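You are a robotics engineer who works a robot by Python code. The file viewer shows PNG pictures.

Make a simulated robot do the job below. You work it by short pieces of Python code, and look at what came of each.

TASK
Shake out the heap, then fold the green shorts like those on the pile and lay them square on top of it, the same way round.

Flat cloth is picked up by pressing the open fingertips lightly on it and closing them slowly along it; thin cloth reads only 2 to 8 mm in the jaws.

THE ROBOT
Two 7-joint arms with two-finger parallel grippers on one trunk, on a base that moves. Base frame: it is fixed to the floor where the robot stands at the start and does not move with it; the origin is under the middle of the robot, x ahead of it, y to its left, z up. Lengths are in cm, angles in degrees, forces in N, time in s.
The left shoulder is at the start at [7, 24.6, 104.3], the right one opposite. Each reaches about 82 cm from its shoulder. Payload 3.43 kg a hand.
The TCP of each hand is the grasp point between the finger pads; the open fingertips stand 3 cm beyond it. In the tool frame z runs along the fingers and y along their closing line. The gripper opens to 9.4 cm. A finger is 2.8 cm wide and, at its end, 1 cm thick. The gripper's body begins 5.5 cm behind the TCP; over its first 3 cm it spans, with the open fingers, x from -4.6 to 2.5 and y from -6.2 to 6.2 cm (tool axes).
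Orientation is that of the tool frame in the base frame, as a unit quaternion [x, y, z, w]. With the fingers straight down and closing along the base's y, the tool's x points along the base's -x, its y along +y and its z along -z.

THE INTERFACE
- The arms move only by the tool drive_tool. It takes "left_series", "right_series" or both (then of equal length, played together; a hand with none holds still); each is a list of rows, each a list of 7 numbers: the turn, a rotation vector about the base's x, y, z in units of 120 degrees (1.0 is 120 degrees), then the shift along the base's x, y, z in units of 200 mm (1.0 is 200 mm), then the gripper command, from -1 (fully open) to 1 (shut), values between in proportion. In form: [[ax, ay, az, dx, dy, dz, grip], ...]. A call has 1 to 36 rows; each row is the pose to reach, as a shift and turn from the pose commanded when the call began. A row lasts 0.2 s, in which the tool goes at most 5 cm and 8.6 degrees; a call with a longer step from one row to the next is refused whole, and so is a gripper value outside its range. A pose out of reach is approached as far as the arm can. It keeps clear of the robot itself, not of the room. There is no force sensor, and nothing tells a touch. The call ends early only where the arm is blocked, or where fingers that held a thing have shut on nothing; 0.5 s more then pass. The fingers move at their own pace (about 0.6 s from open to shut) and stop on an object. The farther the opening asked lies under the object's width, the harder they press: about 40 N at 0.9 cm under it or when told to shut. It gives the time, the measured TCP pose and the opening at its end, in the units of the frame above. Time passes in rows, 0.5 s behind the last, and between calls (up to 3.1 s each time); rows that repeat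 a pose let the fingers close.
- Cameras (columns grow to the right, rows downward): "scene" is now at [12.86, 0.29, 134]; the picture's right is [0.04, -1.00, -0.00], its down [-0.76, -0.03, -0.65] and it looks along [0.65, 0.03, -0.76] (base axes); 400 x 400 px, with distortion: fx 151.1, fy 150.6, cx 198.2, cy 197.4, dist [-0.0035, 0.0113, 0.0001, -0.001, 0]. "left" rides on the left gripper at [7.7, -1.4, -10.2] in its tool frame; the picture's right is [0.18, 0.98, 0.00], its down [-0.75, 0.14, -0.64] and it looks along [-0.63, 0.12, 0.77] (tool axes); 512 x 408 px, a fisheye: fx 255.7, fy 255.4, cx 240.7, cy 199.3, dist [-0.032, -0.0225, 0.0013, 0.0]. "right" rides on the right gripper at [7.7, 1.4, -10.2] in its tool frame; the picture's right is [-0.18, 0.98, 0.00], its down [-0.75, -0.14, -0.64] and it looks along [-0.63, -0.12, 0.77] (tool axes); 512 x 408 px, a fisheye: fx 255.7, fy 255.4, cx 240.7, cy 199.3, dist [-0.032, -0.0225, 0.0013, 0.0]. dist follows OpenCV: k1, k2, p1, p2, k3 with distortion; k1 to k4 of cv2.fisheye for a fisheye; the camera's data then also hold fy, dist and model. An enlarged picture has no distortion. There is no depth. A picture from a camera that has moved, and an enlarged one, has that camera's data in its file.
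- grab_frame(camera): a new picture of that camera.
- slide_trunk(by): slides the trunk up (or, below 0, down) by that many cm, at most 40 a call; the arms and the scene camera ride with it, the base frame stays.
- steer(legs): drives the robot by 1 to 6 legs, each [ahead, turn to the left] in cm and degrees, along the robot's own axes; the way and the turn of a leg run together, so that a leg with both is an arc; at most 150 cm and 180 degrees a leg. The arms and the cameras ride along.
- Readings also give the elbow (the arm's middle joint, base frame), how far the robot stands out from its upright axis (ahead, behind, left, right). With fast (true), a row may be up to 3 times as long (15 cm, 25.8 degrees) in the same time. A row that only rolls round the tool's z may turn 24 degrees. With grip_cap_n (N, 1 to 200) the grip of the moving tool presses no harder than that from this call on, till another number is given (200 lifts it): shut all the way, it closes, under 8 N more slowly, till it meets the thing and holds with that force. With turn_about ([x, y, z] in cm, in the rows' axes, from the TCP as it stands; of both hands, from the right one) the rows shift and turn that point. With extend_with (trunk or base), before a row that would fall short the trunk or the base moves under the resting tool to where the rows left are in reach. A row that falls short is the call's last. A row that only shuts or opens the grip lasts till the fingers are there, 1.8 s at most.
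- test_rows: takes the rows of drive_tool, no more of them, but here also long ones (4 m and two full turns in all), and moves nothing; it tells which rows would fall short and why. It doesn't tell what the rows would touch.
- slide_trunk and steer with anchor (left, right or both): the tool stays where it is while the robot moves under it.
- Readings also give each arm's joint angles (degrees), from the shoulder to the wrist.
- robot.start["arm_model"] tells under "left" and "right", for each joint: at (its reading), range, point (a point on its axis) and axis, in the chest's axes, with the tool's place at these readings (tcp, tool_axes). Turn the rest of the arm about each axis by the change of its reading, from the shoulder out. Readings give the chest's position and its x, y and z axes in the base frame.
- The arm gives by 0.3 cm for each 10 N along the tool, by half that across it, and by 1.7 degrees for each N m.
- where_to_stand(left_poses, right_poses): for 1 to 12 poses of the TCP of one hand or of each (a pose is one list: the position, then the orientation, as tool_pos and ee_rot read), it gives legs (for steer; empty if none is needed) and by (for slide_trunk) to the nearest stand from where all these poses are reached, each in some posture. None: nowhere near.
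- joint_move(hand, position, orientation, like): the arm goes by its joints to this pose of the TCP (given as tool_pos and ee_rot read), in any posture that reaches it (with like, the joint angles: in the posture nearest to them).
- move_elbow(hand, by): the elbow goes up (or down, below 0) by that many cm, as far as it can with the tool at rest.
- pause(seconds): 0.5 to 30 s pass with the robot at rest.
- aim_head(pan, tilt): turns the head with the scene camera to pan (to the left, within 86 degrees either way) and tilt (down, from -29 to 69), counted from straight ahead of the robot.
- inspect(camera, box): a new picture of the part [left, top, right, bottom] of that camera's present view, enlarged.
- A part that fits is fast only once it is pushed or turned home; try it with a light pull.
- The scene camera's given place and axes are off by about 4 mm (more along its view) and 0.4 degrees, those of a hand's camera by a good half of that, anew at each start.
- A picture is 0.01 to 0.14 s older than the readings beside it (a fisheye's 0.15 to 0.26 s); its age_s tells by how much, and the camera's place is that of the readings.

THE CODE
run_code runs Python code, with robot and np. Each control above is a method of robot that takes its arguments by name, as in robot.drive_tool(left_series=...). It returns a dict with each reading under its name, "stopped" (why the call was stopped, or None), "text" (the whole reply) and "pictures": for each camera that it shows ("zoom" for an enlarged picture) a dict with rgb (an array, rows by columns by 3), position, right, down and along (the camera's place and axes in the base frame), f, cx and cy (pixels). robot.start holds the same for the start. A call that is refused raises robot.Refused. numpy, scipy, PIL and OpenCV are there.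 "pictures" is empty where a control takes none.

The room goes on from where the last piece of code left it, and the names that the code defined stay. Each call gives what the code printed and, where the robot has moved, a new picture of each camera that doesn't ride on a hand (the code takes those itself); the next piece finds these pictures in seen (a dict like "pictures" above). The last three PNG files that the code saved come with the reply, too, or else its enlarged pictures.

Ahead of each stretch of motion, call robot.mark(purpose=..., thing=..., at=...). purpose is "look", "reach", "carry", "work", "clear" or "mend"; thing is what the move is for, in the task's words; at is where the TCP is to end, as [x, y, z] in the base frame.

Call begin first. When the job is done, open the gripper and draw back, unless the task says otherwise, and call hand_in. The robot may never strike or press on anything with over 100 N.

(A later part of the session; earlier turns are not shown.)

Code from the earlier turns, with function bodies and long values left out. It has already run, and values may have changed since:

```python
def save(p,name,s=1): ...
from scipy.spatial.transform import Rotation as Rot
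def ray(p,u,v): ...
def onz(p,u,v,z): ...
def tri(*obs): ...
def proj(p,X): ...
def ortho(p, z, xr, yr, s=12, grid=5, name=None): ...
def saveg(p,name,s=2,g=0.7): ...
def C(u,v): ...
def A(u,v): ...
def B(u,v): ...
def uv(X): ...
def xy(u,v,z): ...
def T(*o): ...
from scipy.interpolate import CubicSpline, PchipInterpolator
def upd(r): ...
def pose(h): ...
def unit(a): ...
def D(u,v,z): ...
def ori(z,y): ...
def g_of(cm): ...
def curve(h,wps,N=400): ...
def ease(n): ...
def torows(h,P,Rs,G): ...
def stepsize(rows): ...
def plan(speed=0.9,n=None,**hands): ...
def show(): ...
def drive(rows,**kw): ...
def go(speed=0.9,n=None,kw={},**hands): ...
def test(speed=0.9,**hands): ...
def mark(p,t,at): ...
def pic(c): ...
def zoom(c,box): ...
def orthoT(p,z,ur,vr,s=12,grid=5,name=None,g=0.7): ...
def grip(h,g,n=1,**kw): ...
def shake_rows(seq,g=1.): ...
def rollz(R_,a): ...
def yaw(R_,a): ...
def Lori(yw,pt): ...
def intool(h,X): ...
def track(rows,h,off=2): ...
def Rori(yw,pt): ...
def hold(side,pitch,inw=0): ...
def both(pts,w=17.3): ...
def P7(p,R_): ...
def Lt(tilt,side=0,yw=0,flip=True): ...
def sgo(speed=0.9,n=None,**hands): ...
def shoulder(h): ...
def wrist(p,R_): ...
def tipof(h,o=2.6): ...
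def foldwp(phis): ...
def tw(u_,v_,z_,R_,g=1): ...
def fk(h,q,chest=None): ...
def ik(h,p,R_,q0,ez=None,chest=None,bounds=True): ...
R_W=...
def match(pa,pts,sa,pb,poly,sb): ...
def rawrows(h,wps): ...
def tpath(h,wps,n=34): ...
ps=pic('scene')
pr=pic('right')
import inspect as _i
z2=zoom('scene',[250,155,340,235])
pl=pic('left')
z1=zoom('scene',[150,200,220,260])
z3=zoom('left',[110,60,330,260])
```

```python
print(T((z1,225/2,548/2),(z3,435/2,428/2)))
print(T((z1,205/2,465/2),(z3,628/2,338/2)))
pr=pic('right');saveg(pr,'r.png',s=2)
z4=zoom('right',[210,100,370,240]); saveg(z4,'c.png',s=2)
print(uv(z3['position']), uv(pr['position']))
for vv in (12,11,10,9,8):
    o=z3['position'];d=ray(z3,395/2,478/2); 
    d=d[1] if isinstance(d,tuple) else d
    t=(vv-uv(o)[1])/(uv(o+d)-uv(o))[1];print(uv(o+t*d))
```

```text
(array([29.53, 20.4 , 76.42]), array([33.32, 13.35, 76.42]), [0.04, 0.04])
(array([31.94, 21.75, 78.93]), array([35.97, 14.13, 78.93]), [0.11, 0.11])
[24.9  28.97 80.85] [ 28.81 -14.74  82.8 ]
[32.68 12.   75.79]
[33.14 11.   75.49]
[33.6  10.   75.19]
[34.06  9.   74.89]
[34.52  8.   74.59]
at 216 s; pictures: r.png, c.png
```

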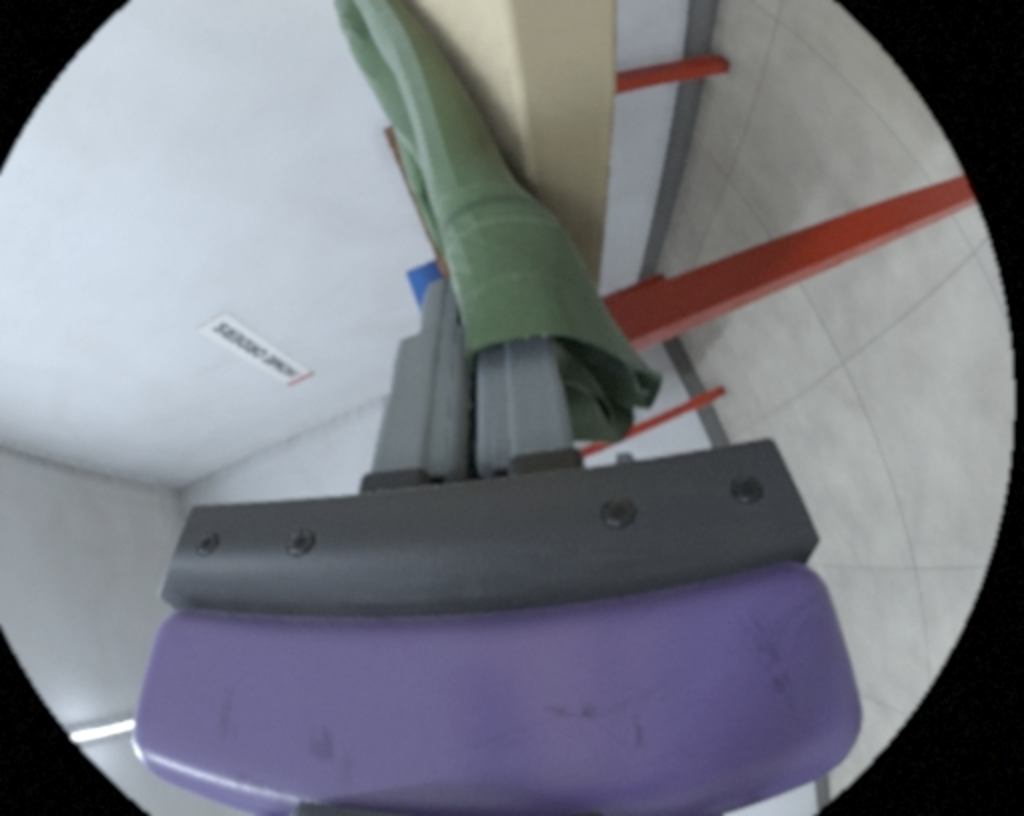

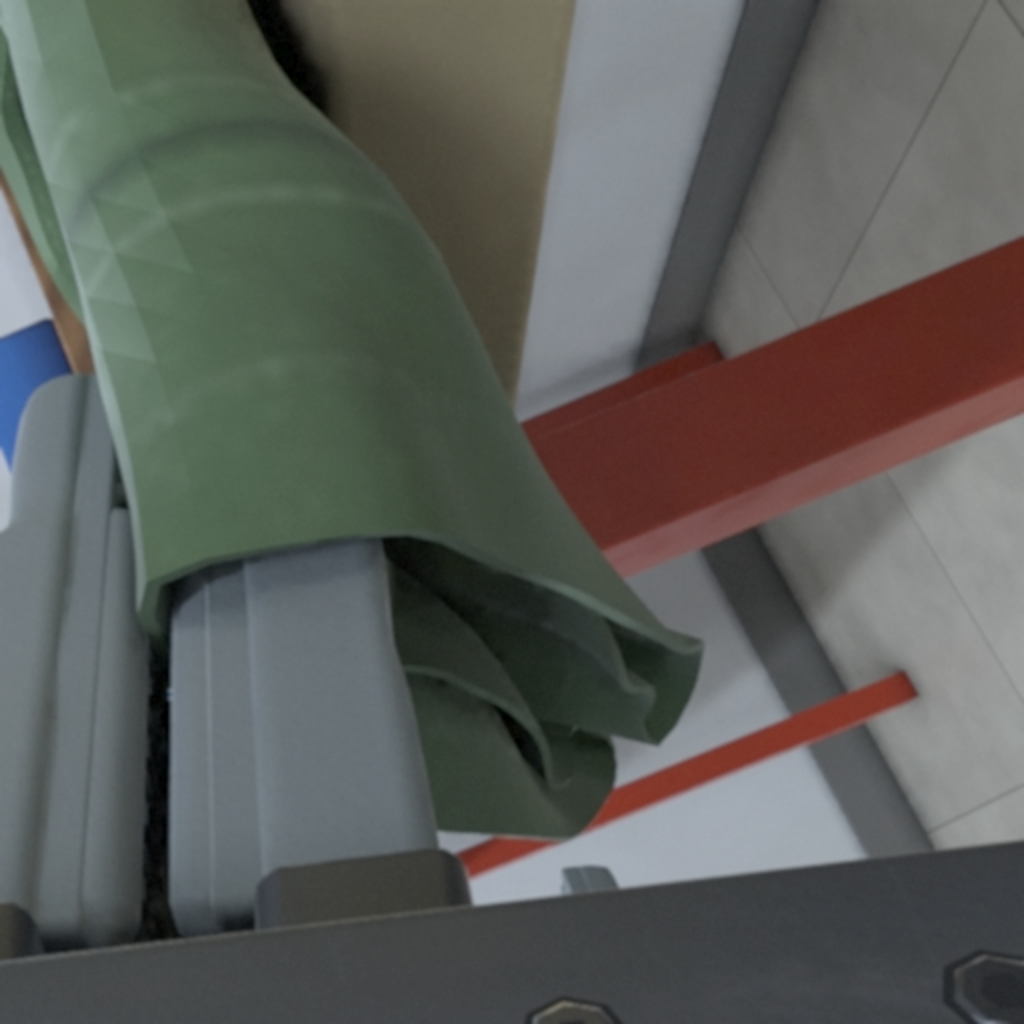

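```python
print(T((z4,700/2,645/2),(z3,395/2,478/2)))
print(T((z4,660/2,742/2),(z3,395/2,478/2)))
print(T((z4,612/2,760/2),(z3,435/2,428/2)))
for px in [(700,645),(660,742),(612,760),(580,835)]:
    o=z4['position'];d=ray(z4,px[0]/2,px[1]/2); d=d[1] if isinstance(d,tuple) else d
    print(px,[uv(o+((vv-uv(o)[1])/(uv(o+d)-uv(o))[1])*d).round(1) for vv in (9,11,13)])
```

```text
(array([30.62, 17.02, 75.08]), array([33.63,  9.81, 75.08]), [0.08, 0.08])
(array([29.11, 19.05, 75.81]), array([32.61, 12.13, 75.81]), [0.02, 0.02])
(array([29.05, 20.8 , 76.46]), array([32.94, 13.85, 76.46]), [0.11, 0.11])
(700, 645) [array([33.4,  9. , 75.3]), array([33.8, 11. , 74.6]), array([34.2, 13. , 74. ])]
(660, 742) [array([32.2,  9. , 76.6]), array([32.4, 11. , 76.1]), array([32.7, 13. , 75.6])]
(612, 760) [array([32.2,  9. , 77.5]), array([32.5, 11. , 77. ]), array([32.8, 13. , 76.6])]
(580, 835) [array([31.2,  9. , 78.5]), array([31.4, 11. , 78.1]), array([31.6, 13. , 77.7])]
at 216 s; pictures: none, as the robot has not moved
```

```python
R_0=hold('left',3,35)
wA=[tw(31.0,14.6,77.9,R_0,g_of(8.2)),tw(35.9,10.3,77.9,R_0,g_of(8.2))]
print(tpath('left',wA+[tw(35.3,10.5,80.8,R_0,1)])[:600])
mark('reach','green shorts',wA[-1][0])
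r=sgo(0.45,left=wA)
show()
pl=pic('left');saveg(pl,'l.png',s=2)
z1=zoom('scene',[150,200,220,260]); saveg(z1,'a.png',s=2)
z4=zoom('right',[230,120,370,250]); saveg(z4,'c.png',s=2)
```

```text
every row is in reach
left uvz [33.62 11.8  78.07] z [ 0.82 -0.57 -0.04] y [0.06 0.   1.  ] open 8.24 elbow [-5.34 42.85 92.2 ] q [161.7, 140.8, -32.2, 108.7, -137.9, 20.5, -118.1]
right uvz [33.07 -2.56 83.14] z [ 0.79  0.58 -0.21] y [-0.26 -0.   -0.97] open 0.66 elbow [-10.03 -31.97  87.8 ] q [-14.5, 20.4, 146.9, 117.5, -159.9, -18.9, -83.5]
t 218.4 base [-10.41, -0.44, 8.8] chest [-10.21, -0.9, 115.27] stopped None
at 218 s; pictures: scene, l.png, a.png, c.png
```

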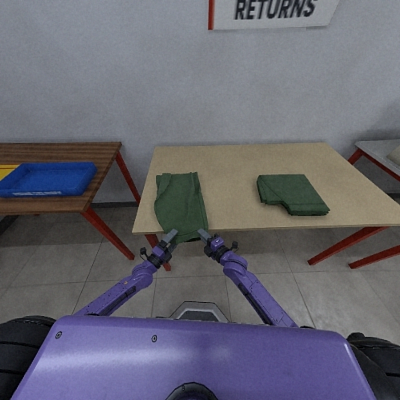

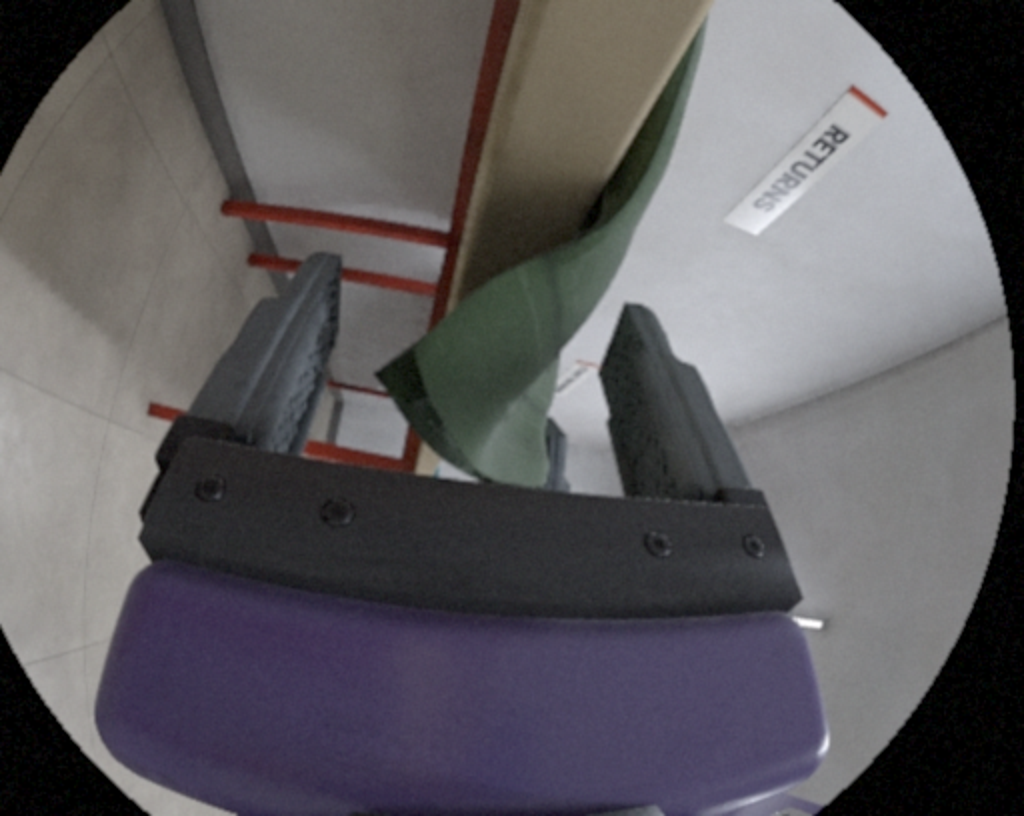

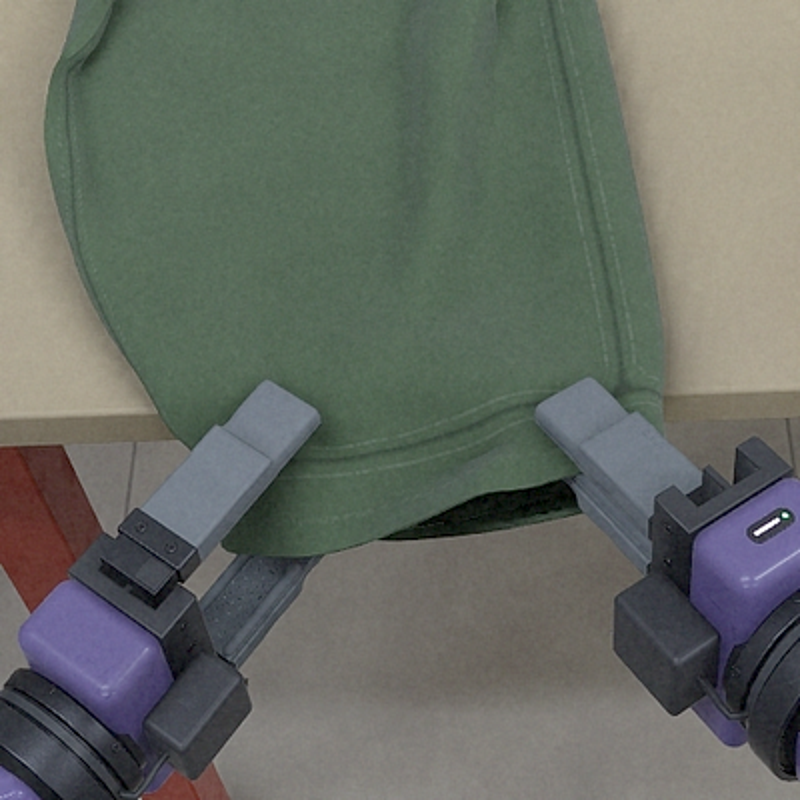

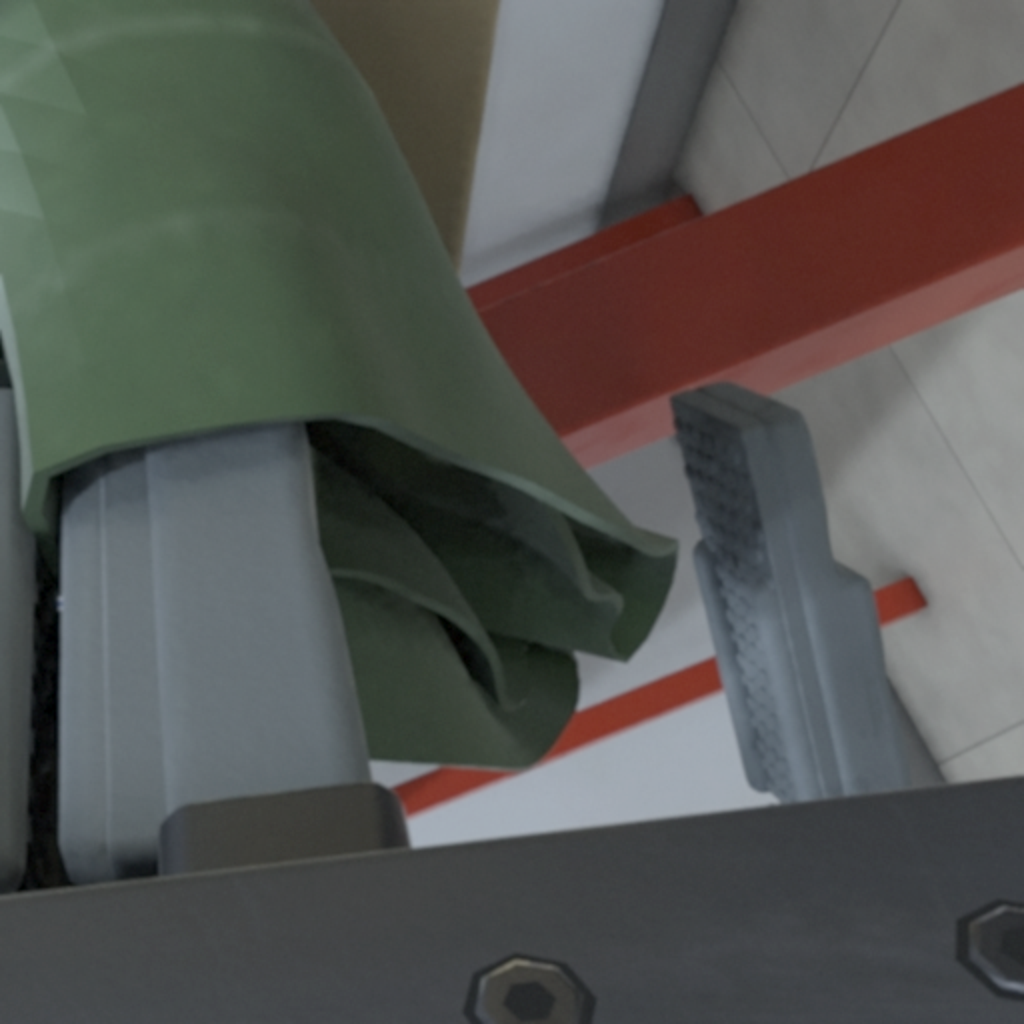

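```python
mark('reach','green shorts',tw(35.0,10.3,81.0,R_0)[0])
r=sgo(0.5,n=9,left=[tw(35.8,10.3,78.9,R_0,g_of(7.4)),tw(35.1,10.3,80.2,R_0,g_of(4.5)),tw(35.0,10.3,81.0,R_0,g_of(1.2))])
grip('left',1,2)
show()
pl=pic('left');saveg(pl,'l.png',s=2)
z1=zoom('scene',[150,200,220,260]); saveg(z1,'a.png',s=2)
z3=zoom('left',[150,70,330,250]); saveg(z3,'c.png',s=2)
```

```text
left uvz [32.69 12.03 81.09] z [ 0.82 -0.57 -0.04] y [0.05 0.   1.  ] open 0.86 elbow [-7.19 43.27 92.9 ] q [156.3, 140.6, -27.0, 115.9, -134.9, 16.2, -120.4]
right uvz [33.07 -2.56 83.14] z [ 0.79  0.58 -0.21] y [-0.26 -0.   -0.97] open 0.66 elbow [-10.03 -31.97  87.8 ] q [-14.5, 20.4, 146.9, 117.5, -159.9, -19.0, -83.5]
t 221.4 base [-10.41, -0.44, 8.8] chest [-10.22, -0.9, 115.27] stopped None
at 221 s; pictures: scene, l.png, a.png, c.png
```

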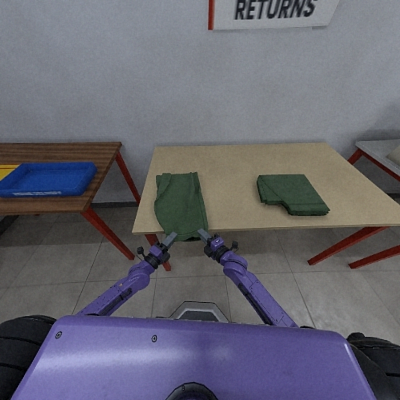

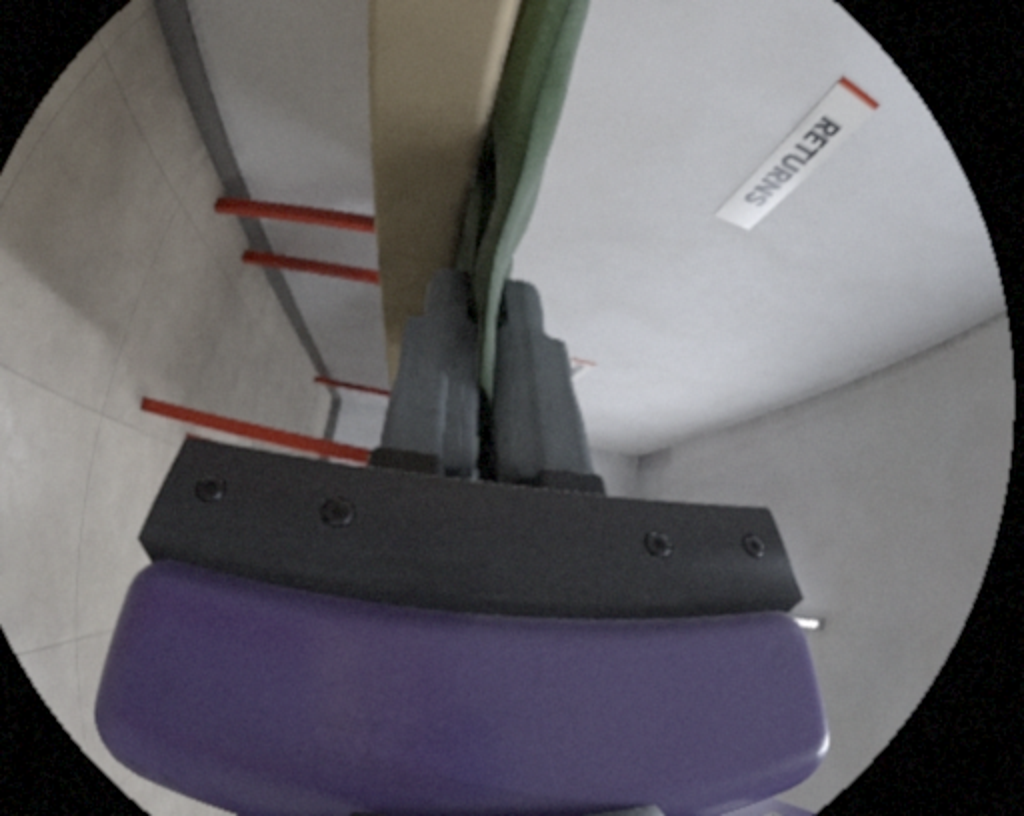

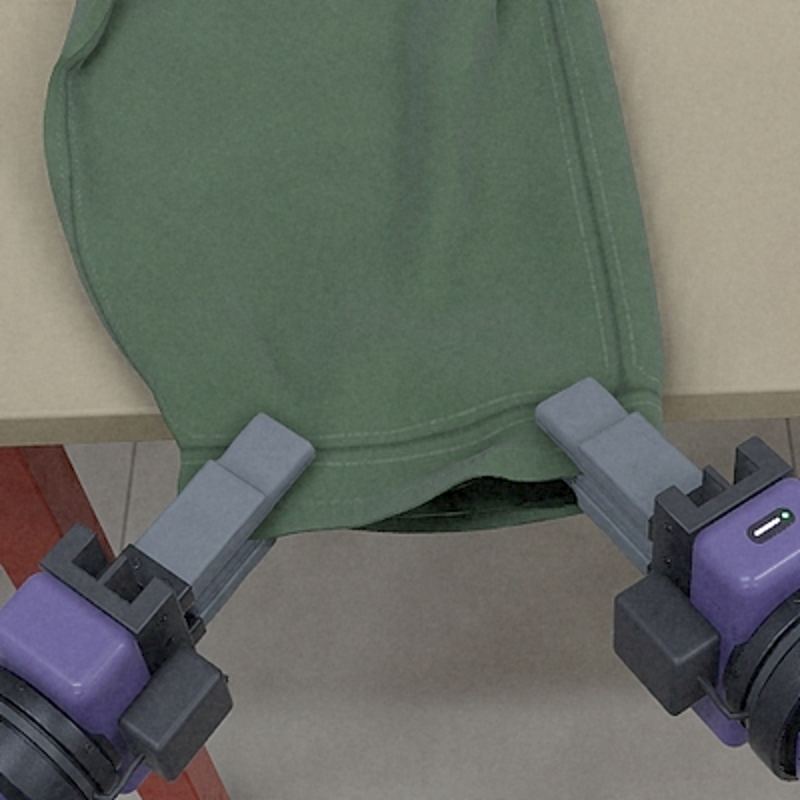

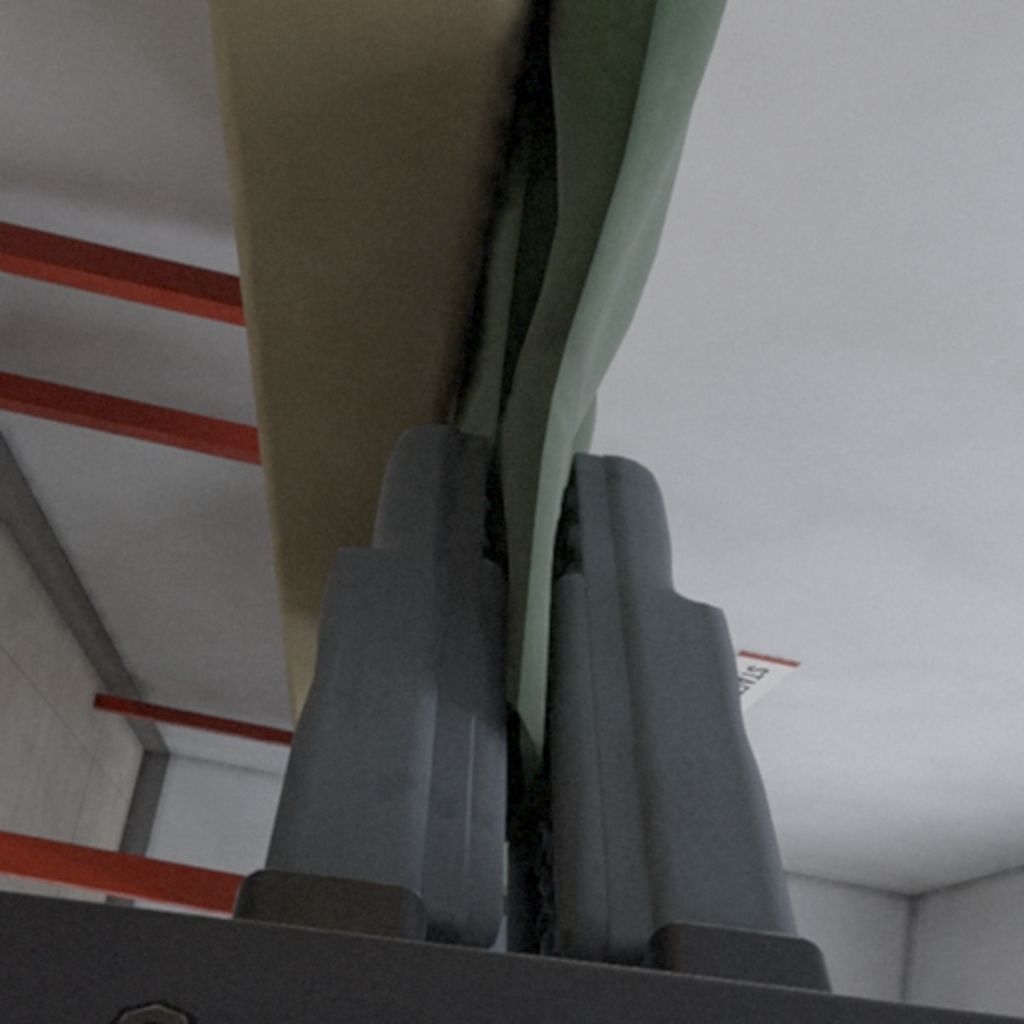

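```python
im=orthoT(z1,81.5,(27,45),(-8,20),s=30,grid=2,name='a.png')
print(uv(tipof('left',2.8)),uv(tipof('right',2.8)))
def pair(u,v,z,pitch,inw=35,sp=12.0,dz=0,du=0,g=1):
    return tw(u,v,z,hold('left',pitch,inw),g),tw(u+du,v-sp,z+dz,hold('right',pitch,inw),g)
def both(ps): return dict(left=[p[0] for p in ps],right=[p[1] for p in ps])
def tboth(ps,n=36):
    w=both(ps);rows={}
    for h in w:
        L_,f=curve(h,w[h]);rows[h+'_series']=torows(h,*f(np.arange(1,n+1)/n))
    return robot.test_rows(**rows)['text']
C={'a':[pair(38,11,90,35),pair(44,11,105,50),pair(52,10,133,40)],
'b':[pair(36,16,90,45),pair(42,17,105,55,30),pair(52,12,133,40)],
'c':[pair(36,22,90,45),pair(42,22,105,55,30),pair(52,14,133,40)],
'd':[pair(33,20,88,45),pair(36,20,96,60,30),pair(52,14,133,40)],
'e':[pair(35,13,86,45),pair(38,15,96,65,30),pair(50,12,133,40)],
'f':[pair(40,10,88,30),pair(50,8,100,40),pair(56,6,133,40)],
}
for k,v in C.items(): print(k,tboth(v)[:400])
```

```text
[34.98 10.42 80.98] [35.28 -0.95 82.54]
a left hand would fall short: row 12, 13, 14, 15, 16, 17, 18, 19, 20, 21, 22, 23, 24, 25, 26, 27, 28, 29, 30, 31, 32, 33, 34, 35, 36 (row 12: joint 1, 2 at its end (1 is at the shoulder); short by 0.5 cm and 0.0 degrees; another posture of the arm reaches the last pose; with extend_with the robot looks for a place from which the rows are in reach)
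b left hand would fall short: row 16 (row 16: joint 1 at its end (1 is at the shoulder); short by 1.5 cm and 1.0 degrees; another posture of the arm reaches the last pose; with extend_with the robot looks for a place from which the rows are in reach)
c every row is in reach
d right hand would fall short: row 10 (row 10: the arm would meet the robot's body; short by 0.9 cm and 2.0 degrees; another posture of the arm reaches the last pose; with extend_with the robot looks for a place from which the rows are in reach)
e left hand would fall short: row 15, 16, 17, 18, 19, 20, 21, 22, 23, 24, 25, 26, 27, 28, 29, 30, 31, 32, 33, 34, 35, 36 (row 15: joint 1, 2 at its end (1 is at the shoulder); short by 1.8 cm and 3.0 degrees; another posture of the arm reaches the last pose; with extend_with the robot looks for a place from which the rows are in reach)
f left hand would fall short: row 10, 11, 12, 13, 14, 15, 16, 17, 18, 19, 20, 21, 22, 23, 24, 25, 26, 27, 28, 29, 30, 31, 32, 33, 34, 35, 36 (row 10: joint 1, 2 at its end (1 is at the shoulder); short by 1.2 cm and 1.0 degrees; another posture of the arm reaches the last pose; with extend_with the robot looks for a place from which the rows are in reach)
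at 221 s; pictures: scene, a.png
```

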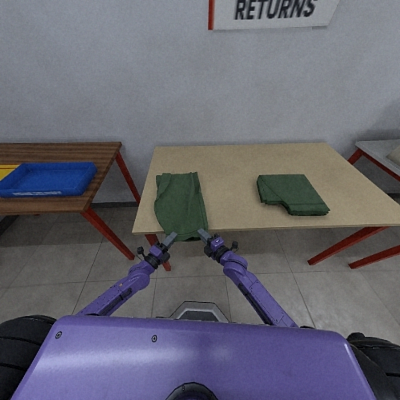

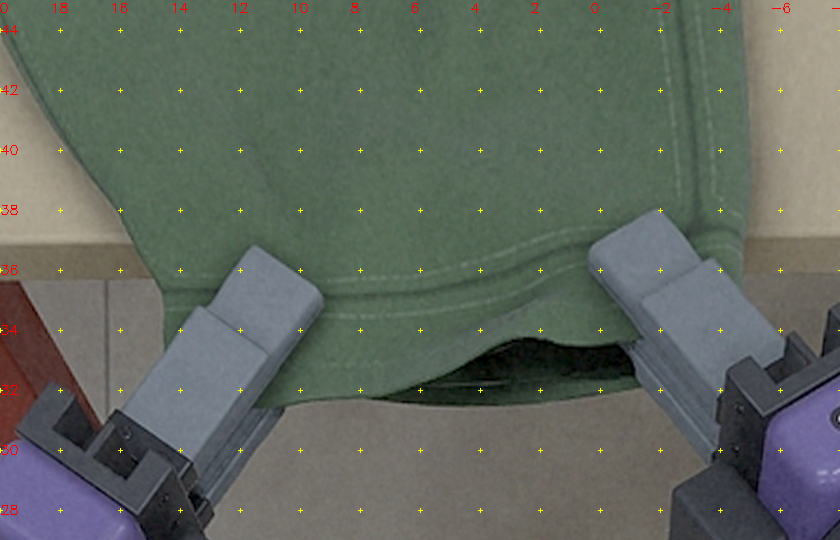

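```python
def pair(u,v,z,pitch,inw=35,sp=11.8,up=1.2,g=1):
    a=np.radians(pitch)
    # right tip lies `up` cm nearer the waist edge than the left tip
    return tw(u,v,z,hold('left',pitch,inw),g),tw(u-up*np.cos(a),v-sp,z+up*np.sin(a),hold('right',pitch,inw),g)
C={}
for vv in (14,16,18,20):
    for u1,p1,u2,p2 in ((36,45,42,55),(35,40,39,55),(36,35,41,45),(35,50,40,62)):
        C[(vv,u1,p1,u2,p2)]=[pair(u1,vv,90,p1,up=0.5),pair(u2,vv+1,104,p2),pair(51,12,131,42)]
for k,v in C.items():
    try: print(k,tboth(v)[:130])
    except Exception as e: print(k,e)
```

```text
(14, 36, 45, 42, 55) left hand would fall short: row 16, 17, 18, 19, 20, 21, 22, 23, 24, 25, 26, 27, 28, 29, 30, 31, 32, 33, 34, 35, 36 (row 16: joint 
(14, 35, 40, 39, 55) left hand would fall short: row 16, 17, 18, 19, 20, 21 (row 16: joint 1, 4 at its end (1 is at the shoulder); short by 1.5 cm and 
(14, 36, 35, 41, 45) left hand would fall short: row 15, 16, 17, 18, 19, 20, 21, 22, 23, 24, 25, 26 (row 15: joint 1 at its end (1 is at the shoulder);
(14, 35, 50, 40, 62) left hand would fall short: row 16, 17, 18, 19, 20, 21, 22, 23, 24, 25, 26, 27, 28, 29, 30, 31, 32, 33, 34, 35, 36 (row 16: joint 
(16, 36, 45, 42, 55) left hand would fall short: row 16 (row 16: joint 1 at its end (1 is at the shoulder); short by 0.3 cm and 0.0 degrees; another po
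(16, 35, 40, 39, 55) every row is in reach
(16, 36, 35, 41, 45) every row is in reach
(16, 35, 50, 40, 62) left hand would fall short: row 17 (row 17: joint 1 at its end (1 is at the shoulder); short by 1.3 cm and 1.0 degrees; another po
(18, 36, 45, 42, 55) every row is in reach
(18, 35, 40, 39, 55) every row is in reach
(18, 36, 35, 41, 45) every row is in reach
(18, 35, 50, 40, 62) every row is in reach
(20, 36, 45, 42, 55) every row is in reach
(20, 35, 40, 39, 55) every row is in reach
(20, 36, 35, 41, 45) every row is in reach
(20, 35, 50, 40, 62) every row is in reach
at 221 s; pictures: scene
```

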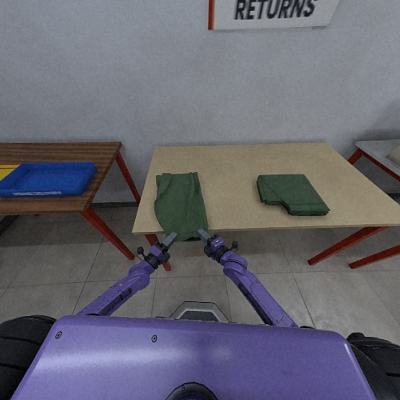

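```python
def pplan(wps,start,speed=0.8,n=None,g=(1,1)):
    # wps/start: (u,v,z,pitch,inw,sp,up) of the left tip; both hands kept as a pair
    W=np.array([start]+list(wps),float)
    d=[max(np.linalg.norm(W[i+1,:3]-W[i,:3])/5,np.abs(W[i+1,3:5]-W[i,3:5]).max()/8.6,abs(W[i+1,5]-W[i,5])/5,1e-3) for i in range(len(W)-1)]
    s=np.r_[0,np.cumsum(d)];L=s[-1];s/=L;f=PchipInterpolator(s,W)
    n=n or max(2,int(L/speed));P0=pair(*start)
    while True:
        t=ease(n);out={}
        for k,h in enumerate(('left','right')):
            p0,R0=pose(h);dp=p0-P0[k][0];dr=(R0*P0[k][1].inv()).as_rotvec()
            Ps=[];Rs=[]
            for ti in t:
                w=pair(*f(ti))[k];b=max(0,1-ti/max(s[1],0.25))
                Ps.append(w[0]+b*dp);Rs.append(Rot.from_rotvec(b*dr)*w[1])
            out[h+'_series']=torows(h,Ps,Rs,[g[k]]*n)
        if max(stepsize(r) for r in out.values())<=min(speed,0.985): return out
        n+=1
def pgo(wps,speed=0.8,n=None,g=(1,1),run=True):
    global PS
    rows=pplan(wps,PS,speed,n,g);t=robot.test_rows(**rows)['text']
    if 'every row is in reach' not in t or not run: print('NOT RUN:',len(rows['left_series']),t[:700]);return None
    r=drive(rows);PS=tuple(wps[-1]);return r
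PS=(34.98,10.42,80.98,3,35,11.4,-0.3)
wl=[(35.5,18,90,36,35,11.8,0.6),(40.5,19,104,46,35,11.9,1.2),(51,12,132,42,35,12.0,1.3)]
mark('work','green shorts',pair(*wl[-1])[0][0])
r=pgo(wl,0.8)
show()
z1=zoom('scene',[120,60,280,220]); saveg(z1,'a.png',s=2)
pl=pic('left');saveg(pl,'l.png',s=2);pr=pic('right');saveg(pr,'r.png',s=2)
```

```text
left uvz [ 49.39  13.53 133.5 ] z [ 0.6  -0.58 -0.55] y [ 0.67 -0.    0.74] open 0.85 elbow [ 12.38  43.64 133.4 ] q [149.1, 46.0, 58.5, 89.2, -34.0, -57.1, -50.5]
right uvz [ 48.33  -1.58 134.43] z [ 0.61  0.57 -0.55] y [-0.67  0.   -0.74] open 0.66 elbow [ 21.53 -32.99 123.1 ] q [102.5, 19.7, 124.7, 78.2, -72.7, -89.5, -22.8]
t 226.1 base [-10.41, -0.44, 8.8] chest [-10.19, -0.89, 115.33] stopped None
at 227 s; pictures: scene, a.png, l.png, r.png
```

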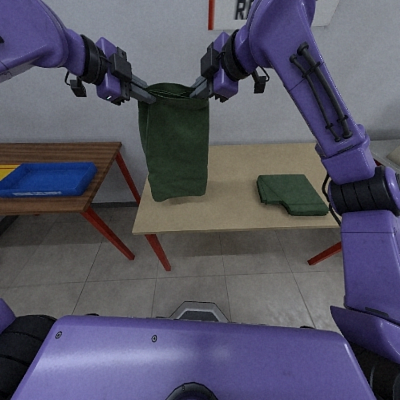

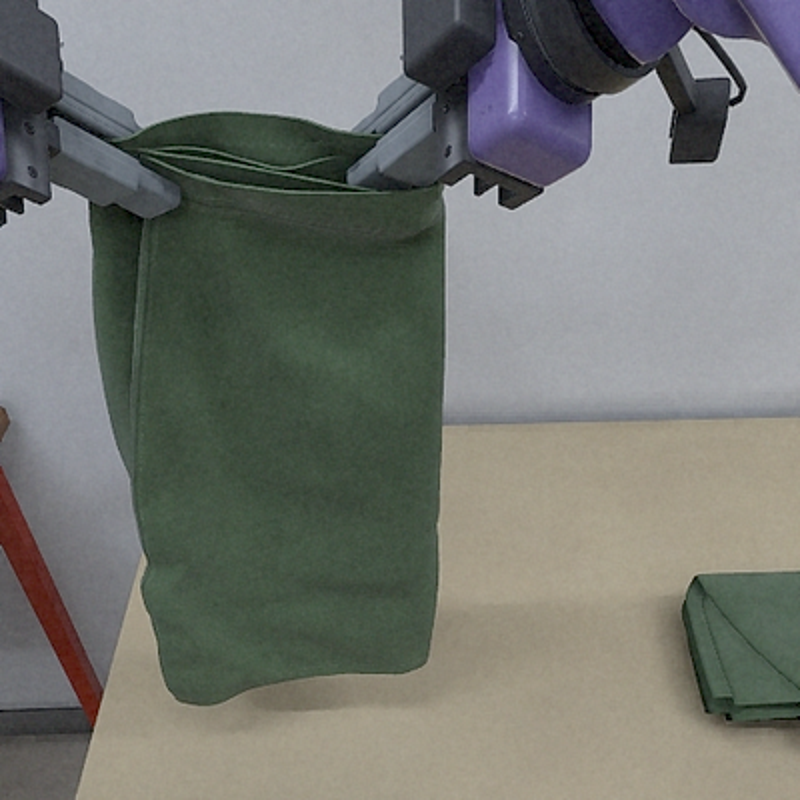

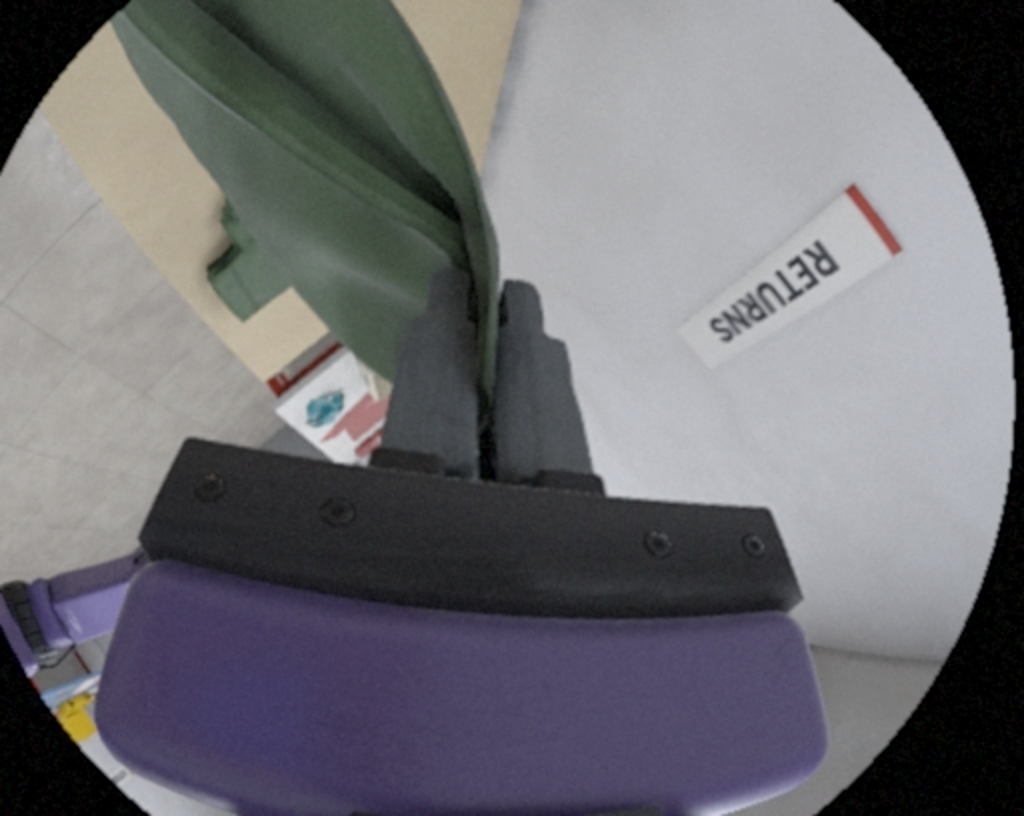

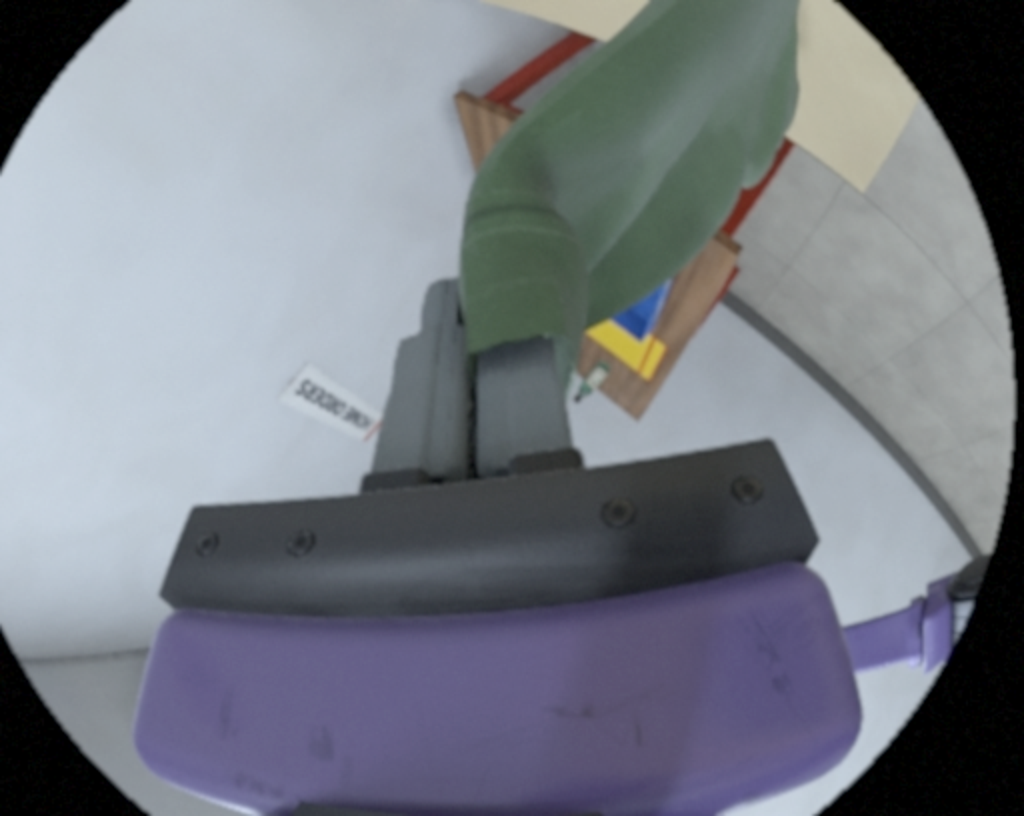

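```python
z1=zoom('scene',[135,130,220,215]); saveg(z1,'a.png',s=2,g=0.55)
z3=zoom('left',[50,0,260,170]); saveg(z3,'b.png',s=2)
z4=zoom('right',[240,0,420,180]); saveg(z4,'c.png',s=2)
print(uv(z1['position']),uv(z3['position']),uv(z4['position']))
```

```text
[  2.71   0.8  145.  ] [ 45.57  25.74 135.15] [ 44.31 -13.73 135.95]
at 232 s; pictures: a.png, b.png, c.png
```

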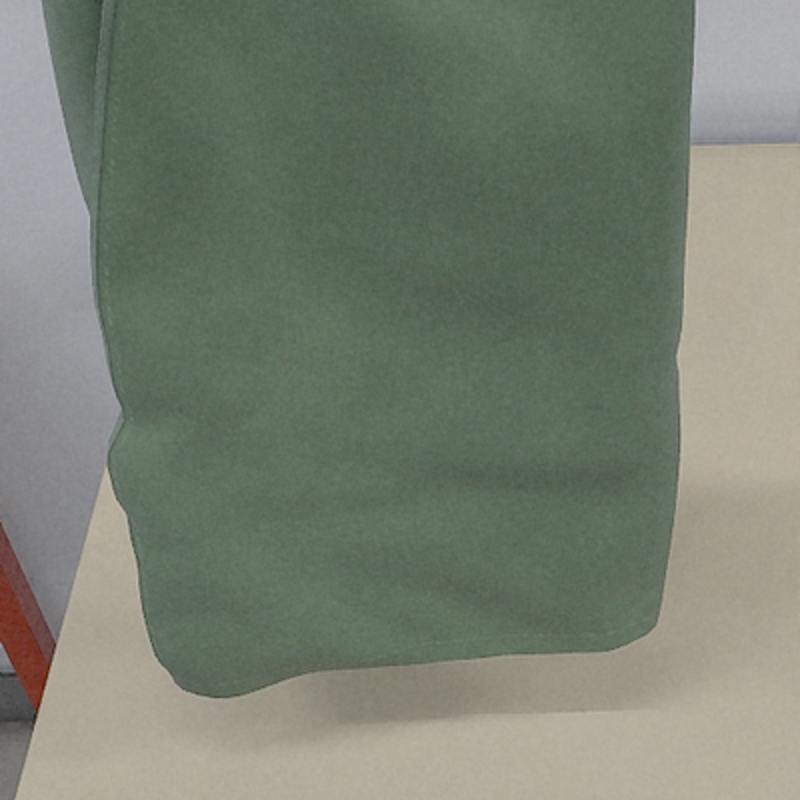

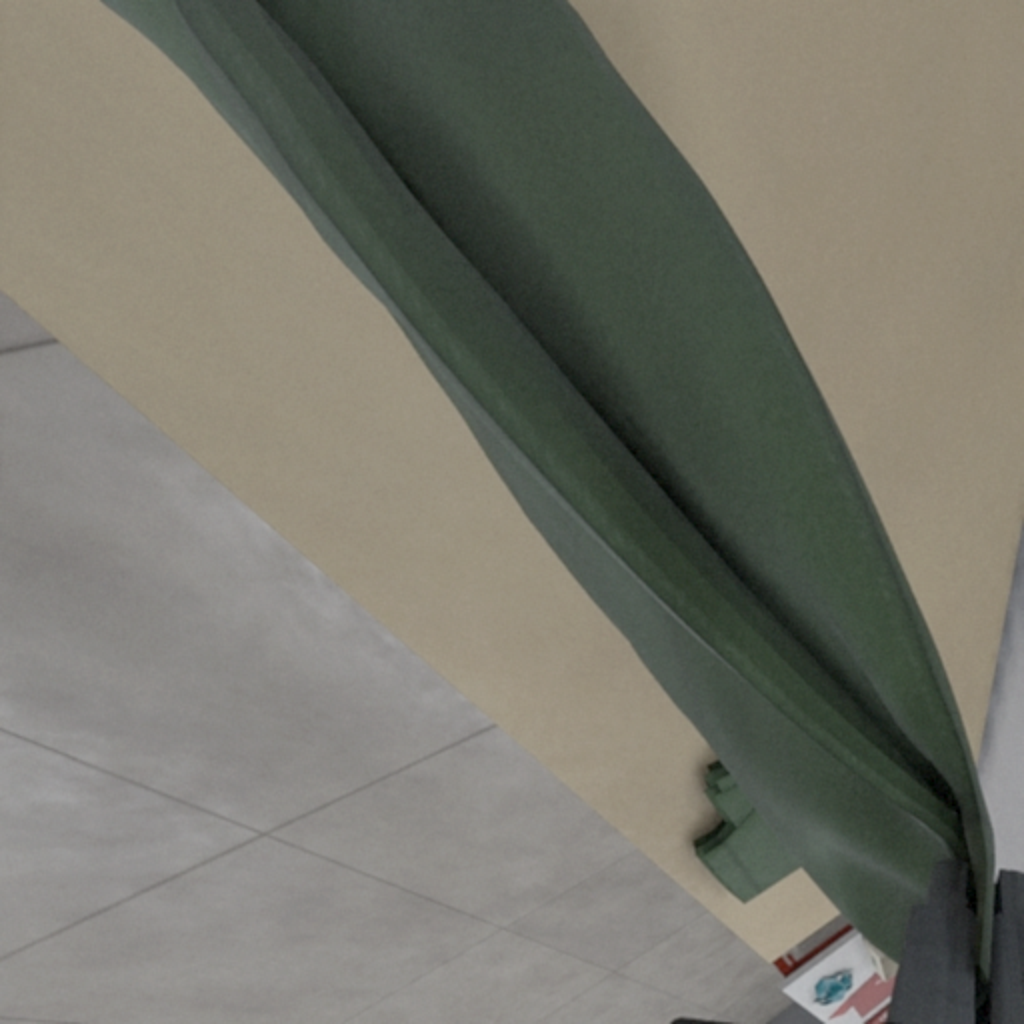

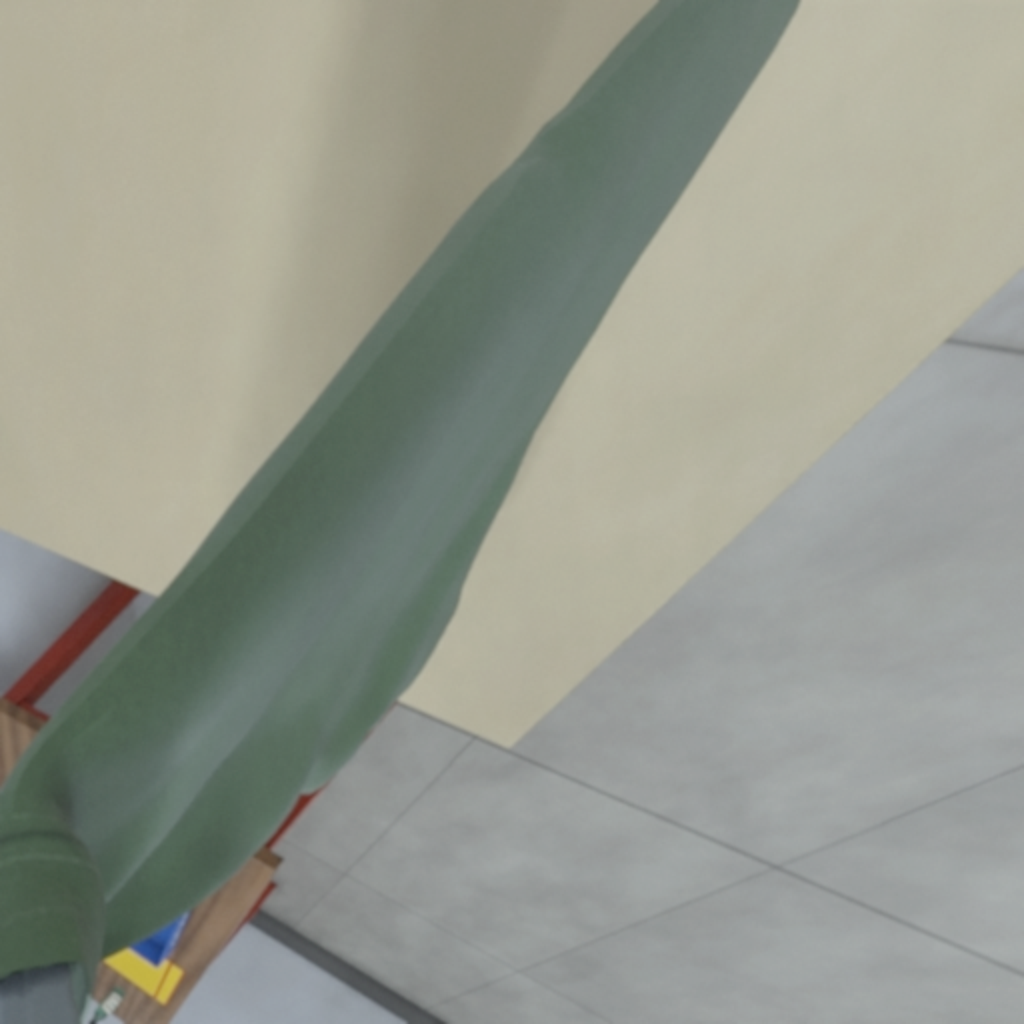

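```python
z0=zoom('scene',[120,80,220,215]); saveg(z0,'a.png',s=2,g=0.55)
pl=pic('left');saveg(pl,'l.png',s=2)
print(z0['rgb'].shape)
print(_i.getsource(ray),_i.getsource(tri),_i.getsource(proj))
```

```text
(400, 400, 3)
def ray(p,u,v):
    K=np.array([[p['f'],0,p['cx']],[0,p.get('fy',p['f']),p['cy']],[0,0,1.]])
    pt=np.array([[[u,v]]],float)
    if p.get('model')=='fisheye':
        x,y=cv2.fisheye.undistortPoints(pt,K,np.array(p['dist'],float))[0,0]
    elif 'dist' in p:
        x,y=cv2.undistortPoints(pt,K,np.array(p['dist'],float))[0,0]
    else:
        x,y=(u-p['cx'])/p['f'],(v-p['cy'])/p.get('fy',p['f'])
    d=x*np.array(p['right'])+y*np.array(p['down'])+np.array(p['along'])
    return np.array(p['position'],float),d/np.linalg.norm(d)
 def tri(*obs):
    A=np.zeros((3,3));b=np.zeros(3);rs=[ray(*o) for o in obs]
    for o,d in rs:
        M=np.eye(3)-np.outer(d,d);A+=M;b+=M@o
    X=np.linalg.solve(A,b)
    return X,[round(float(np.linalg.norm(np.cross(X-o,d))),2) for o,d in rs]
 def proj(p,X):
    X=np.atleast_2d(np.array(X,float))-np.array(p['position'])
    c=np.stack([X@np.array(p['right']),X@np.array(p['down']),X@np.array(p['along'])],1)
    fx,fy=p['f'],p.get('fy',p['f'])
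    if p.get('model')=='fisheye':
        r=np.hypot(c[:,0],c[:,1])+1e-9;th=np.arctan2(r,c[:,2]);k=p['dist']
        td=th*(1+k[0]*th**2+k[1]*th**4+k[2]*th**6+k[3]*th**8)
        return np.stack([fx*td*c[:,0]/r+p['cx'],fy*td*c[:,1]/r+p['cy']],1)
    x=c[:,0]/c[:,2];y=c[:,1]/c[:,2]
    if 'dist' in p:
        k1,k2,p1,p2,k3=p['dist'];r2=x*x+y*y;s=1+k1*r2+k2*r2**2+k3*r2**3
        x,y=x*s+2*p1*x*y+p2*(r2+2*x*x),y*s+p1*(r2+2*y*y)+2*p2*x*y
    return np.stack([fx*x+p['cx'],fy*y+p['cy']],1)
at 233 s; pictures: a.png, l.png
```

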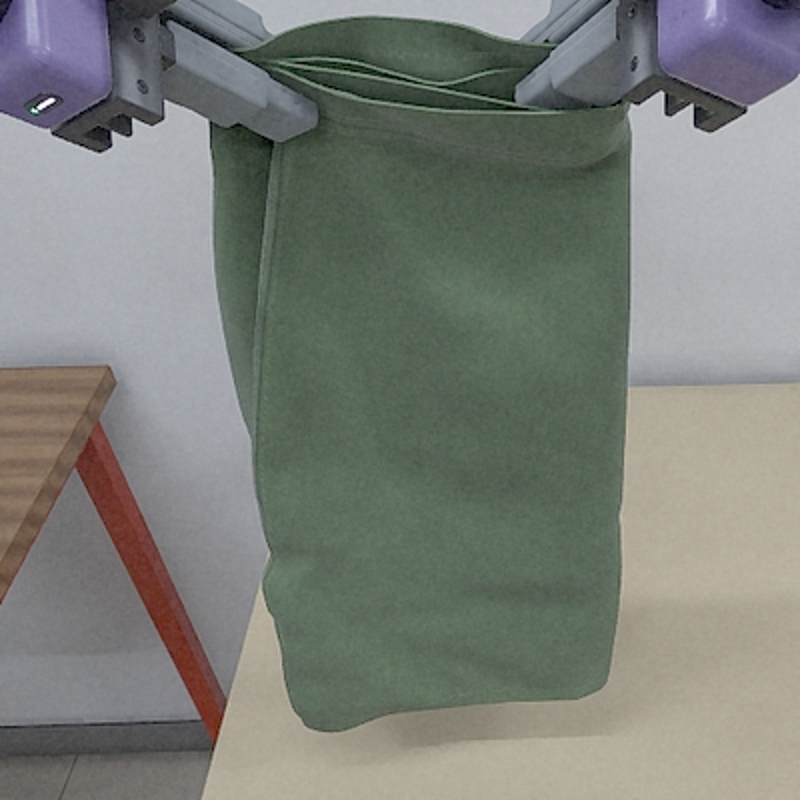

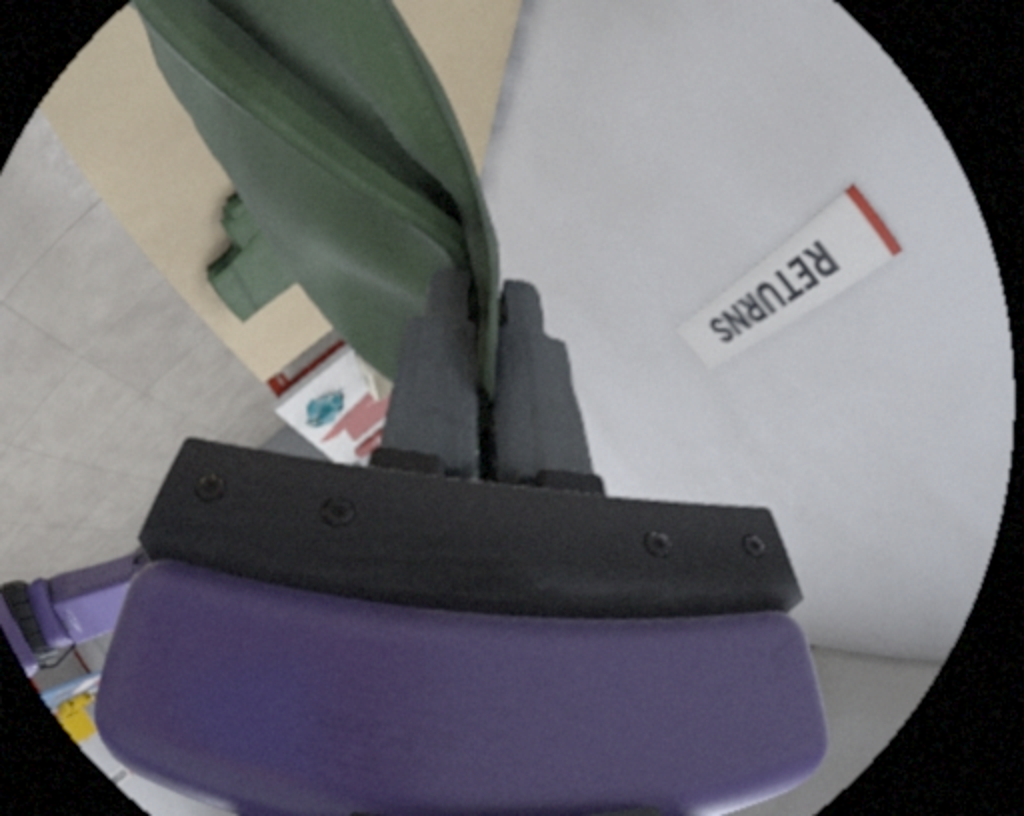

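```python
def dens(c,n=200):
    c=np.array(c,float);s=np.r_[0,np.cumsum(np.linalg.norm(np.diff(c,axis=0),axis=1))]
    t=np.linspace(0,s[-1],n);return np.c_[np.interp(t,s,c[:,0]),np.interp(t,s,c[:,1])]
def match(pa,ca,pb,cb):
    cb=dens(cb)
    for a in ca:
        best=min(((tri((pa,*a),(pb,*b))) for b in cb),key=lambda x:x[1][0]+x[1][1])
        print(np.round(a,0),uv(best[0]).round(1),best[1])
far_s=np.array([(212,130),(214,200),(218,280),(232,360),(252,440)])/2
far_l=np.array([(490,350),(498,260),(483,195),(462,135),(435,75),(392,0)])/2
match(z0,far_s,pl,far_l)
near_s=np.array([(275,150),(268,220),(260,300),(256,380),(255,460),(265,530)])/2
near_l=np.array([(465,265),(410,228),(350,190),(290,150),(230,100),(180,55),(140,10)])/2
match(z0,near_s,pl,near_l)
for px in [(300,715),(330,732),(420,710),(585,698),(608,685)]:
    o,d=ray(z0,px[0]/2,px[1]/2);print(px,[uv(o+((uu-uv(o)[0])/(uv(o+d)-uv(o))[0])*d).round(1) for uu in (50,53,56)])
```

```text
[106.  65.] [ 51.8  16.3 130.1] [0.0, 0.0]
[107. 100.] [ 52.8  17.5 126.6] [0.01, 0.01]
[109. 140.] [ 53.4  18.1 123.1] [0.88, 0.88]
[116. 180.] [ 53.7  17.6 120. ] [2.68, 2.68]
[126. 220.] [ 53.7  16.9 116.8] [4.61, 4.61]
[138.  75.] [ 51.   13.3 129.5] [0.01, 0.01]
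[134. 110.] [ 49.9  14.1 126.7] [0.01, 0.01]
[130. 150.] [ 48.9  15.3 123.2] [0.01, 0.01]
[128. 190.] [ 48.3  16.4 119.1] [0.01, 0.01]
[128. 230.] [ 47.9  17.5 114.3] [0.15, 0.15]
[132. 265.] [ 47.6  17.  110.4] [1.35, 1.35]
(300, 715) [array([50. , 21.2, 88.2]), array([53. , 22.5, 84.6]), array([56. , 23.8, 81. ])]
(330, 732) [array([50. , 19.2, 85.9]), array([53. , 20.4, 82.1]), array([56. , 21.6, 78.3])]
(420, 710) [array([50. , 11.4, 88.5]), array([53. , 12. , 84.9]), array([56. , 12.7, 81.3])]
(585, 698) [array([50. , -2.2, 89.5]), array([53. , -2.4, 86. ]), array([56. , -2.6, 82.5])]
(608, 685) [array([50., -4., 91.]), array([53. , -4.3, 87.6]), array([56. , -4.6, 84.2])]
at 233 s; pictures: none, as the robot has not moved
```

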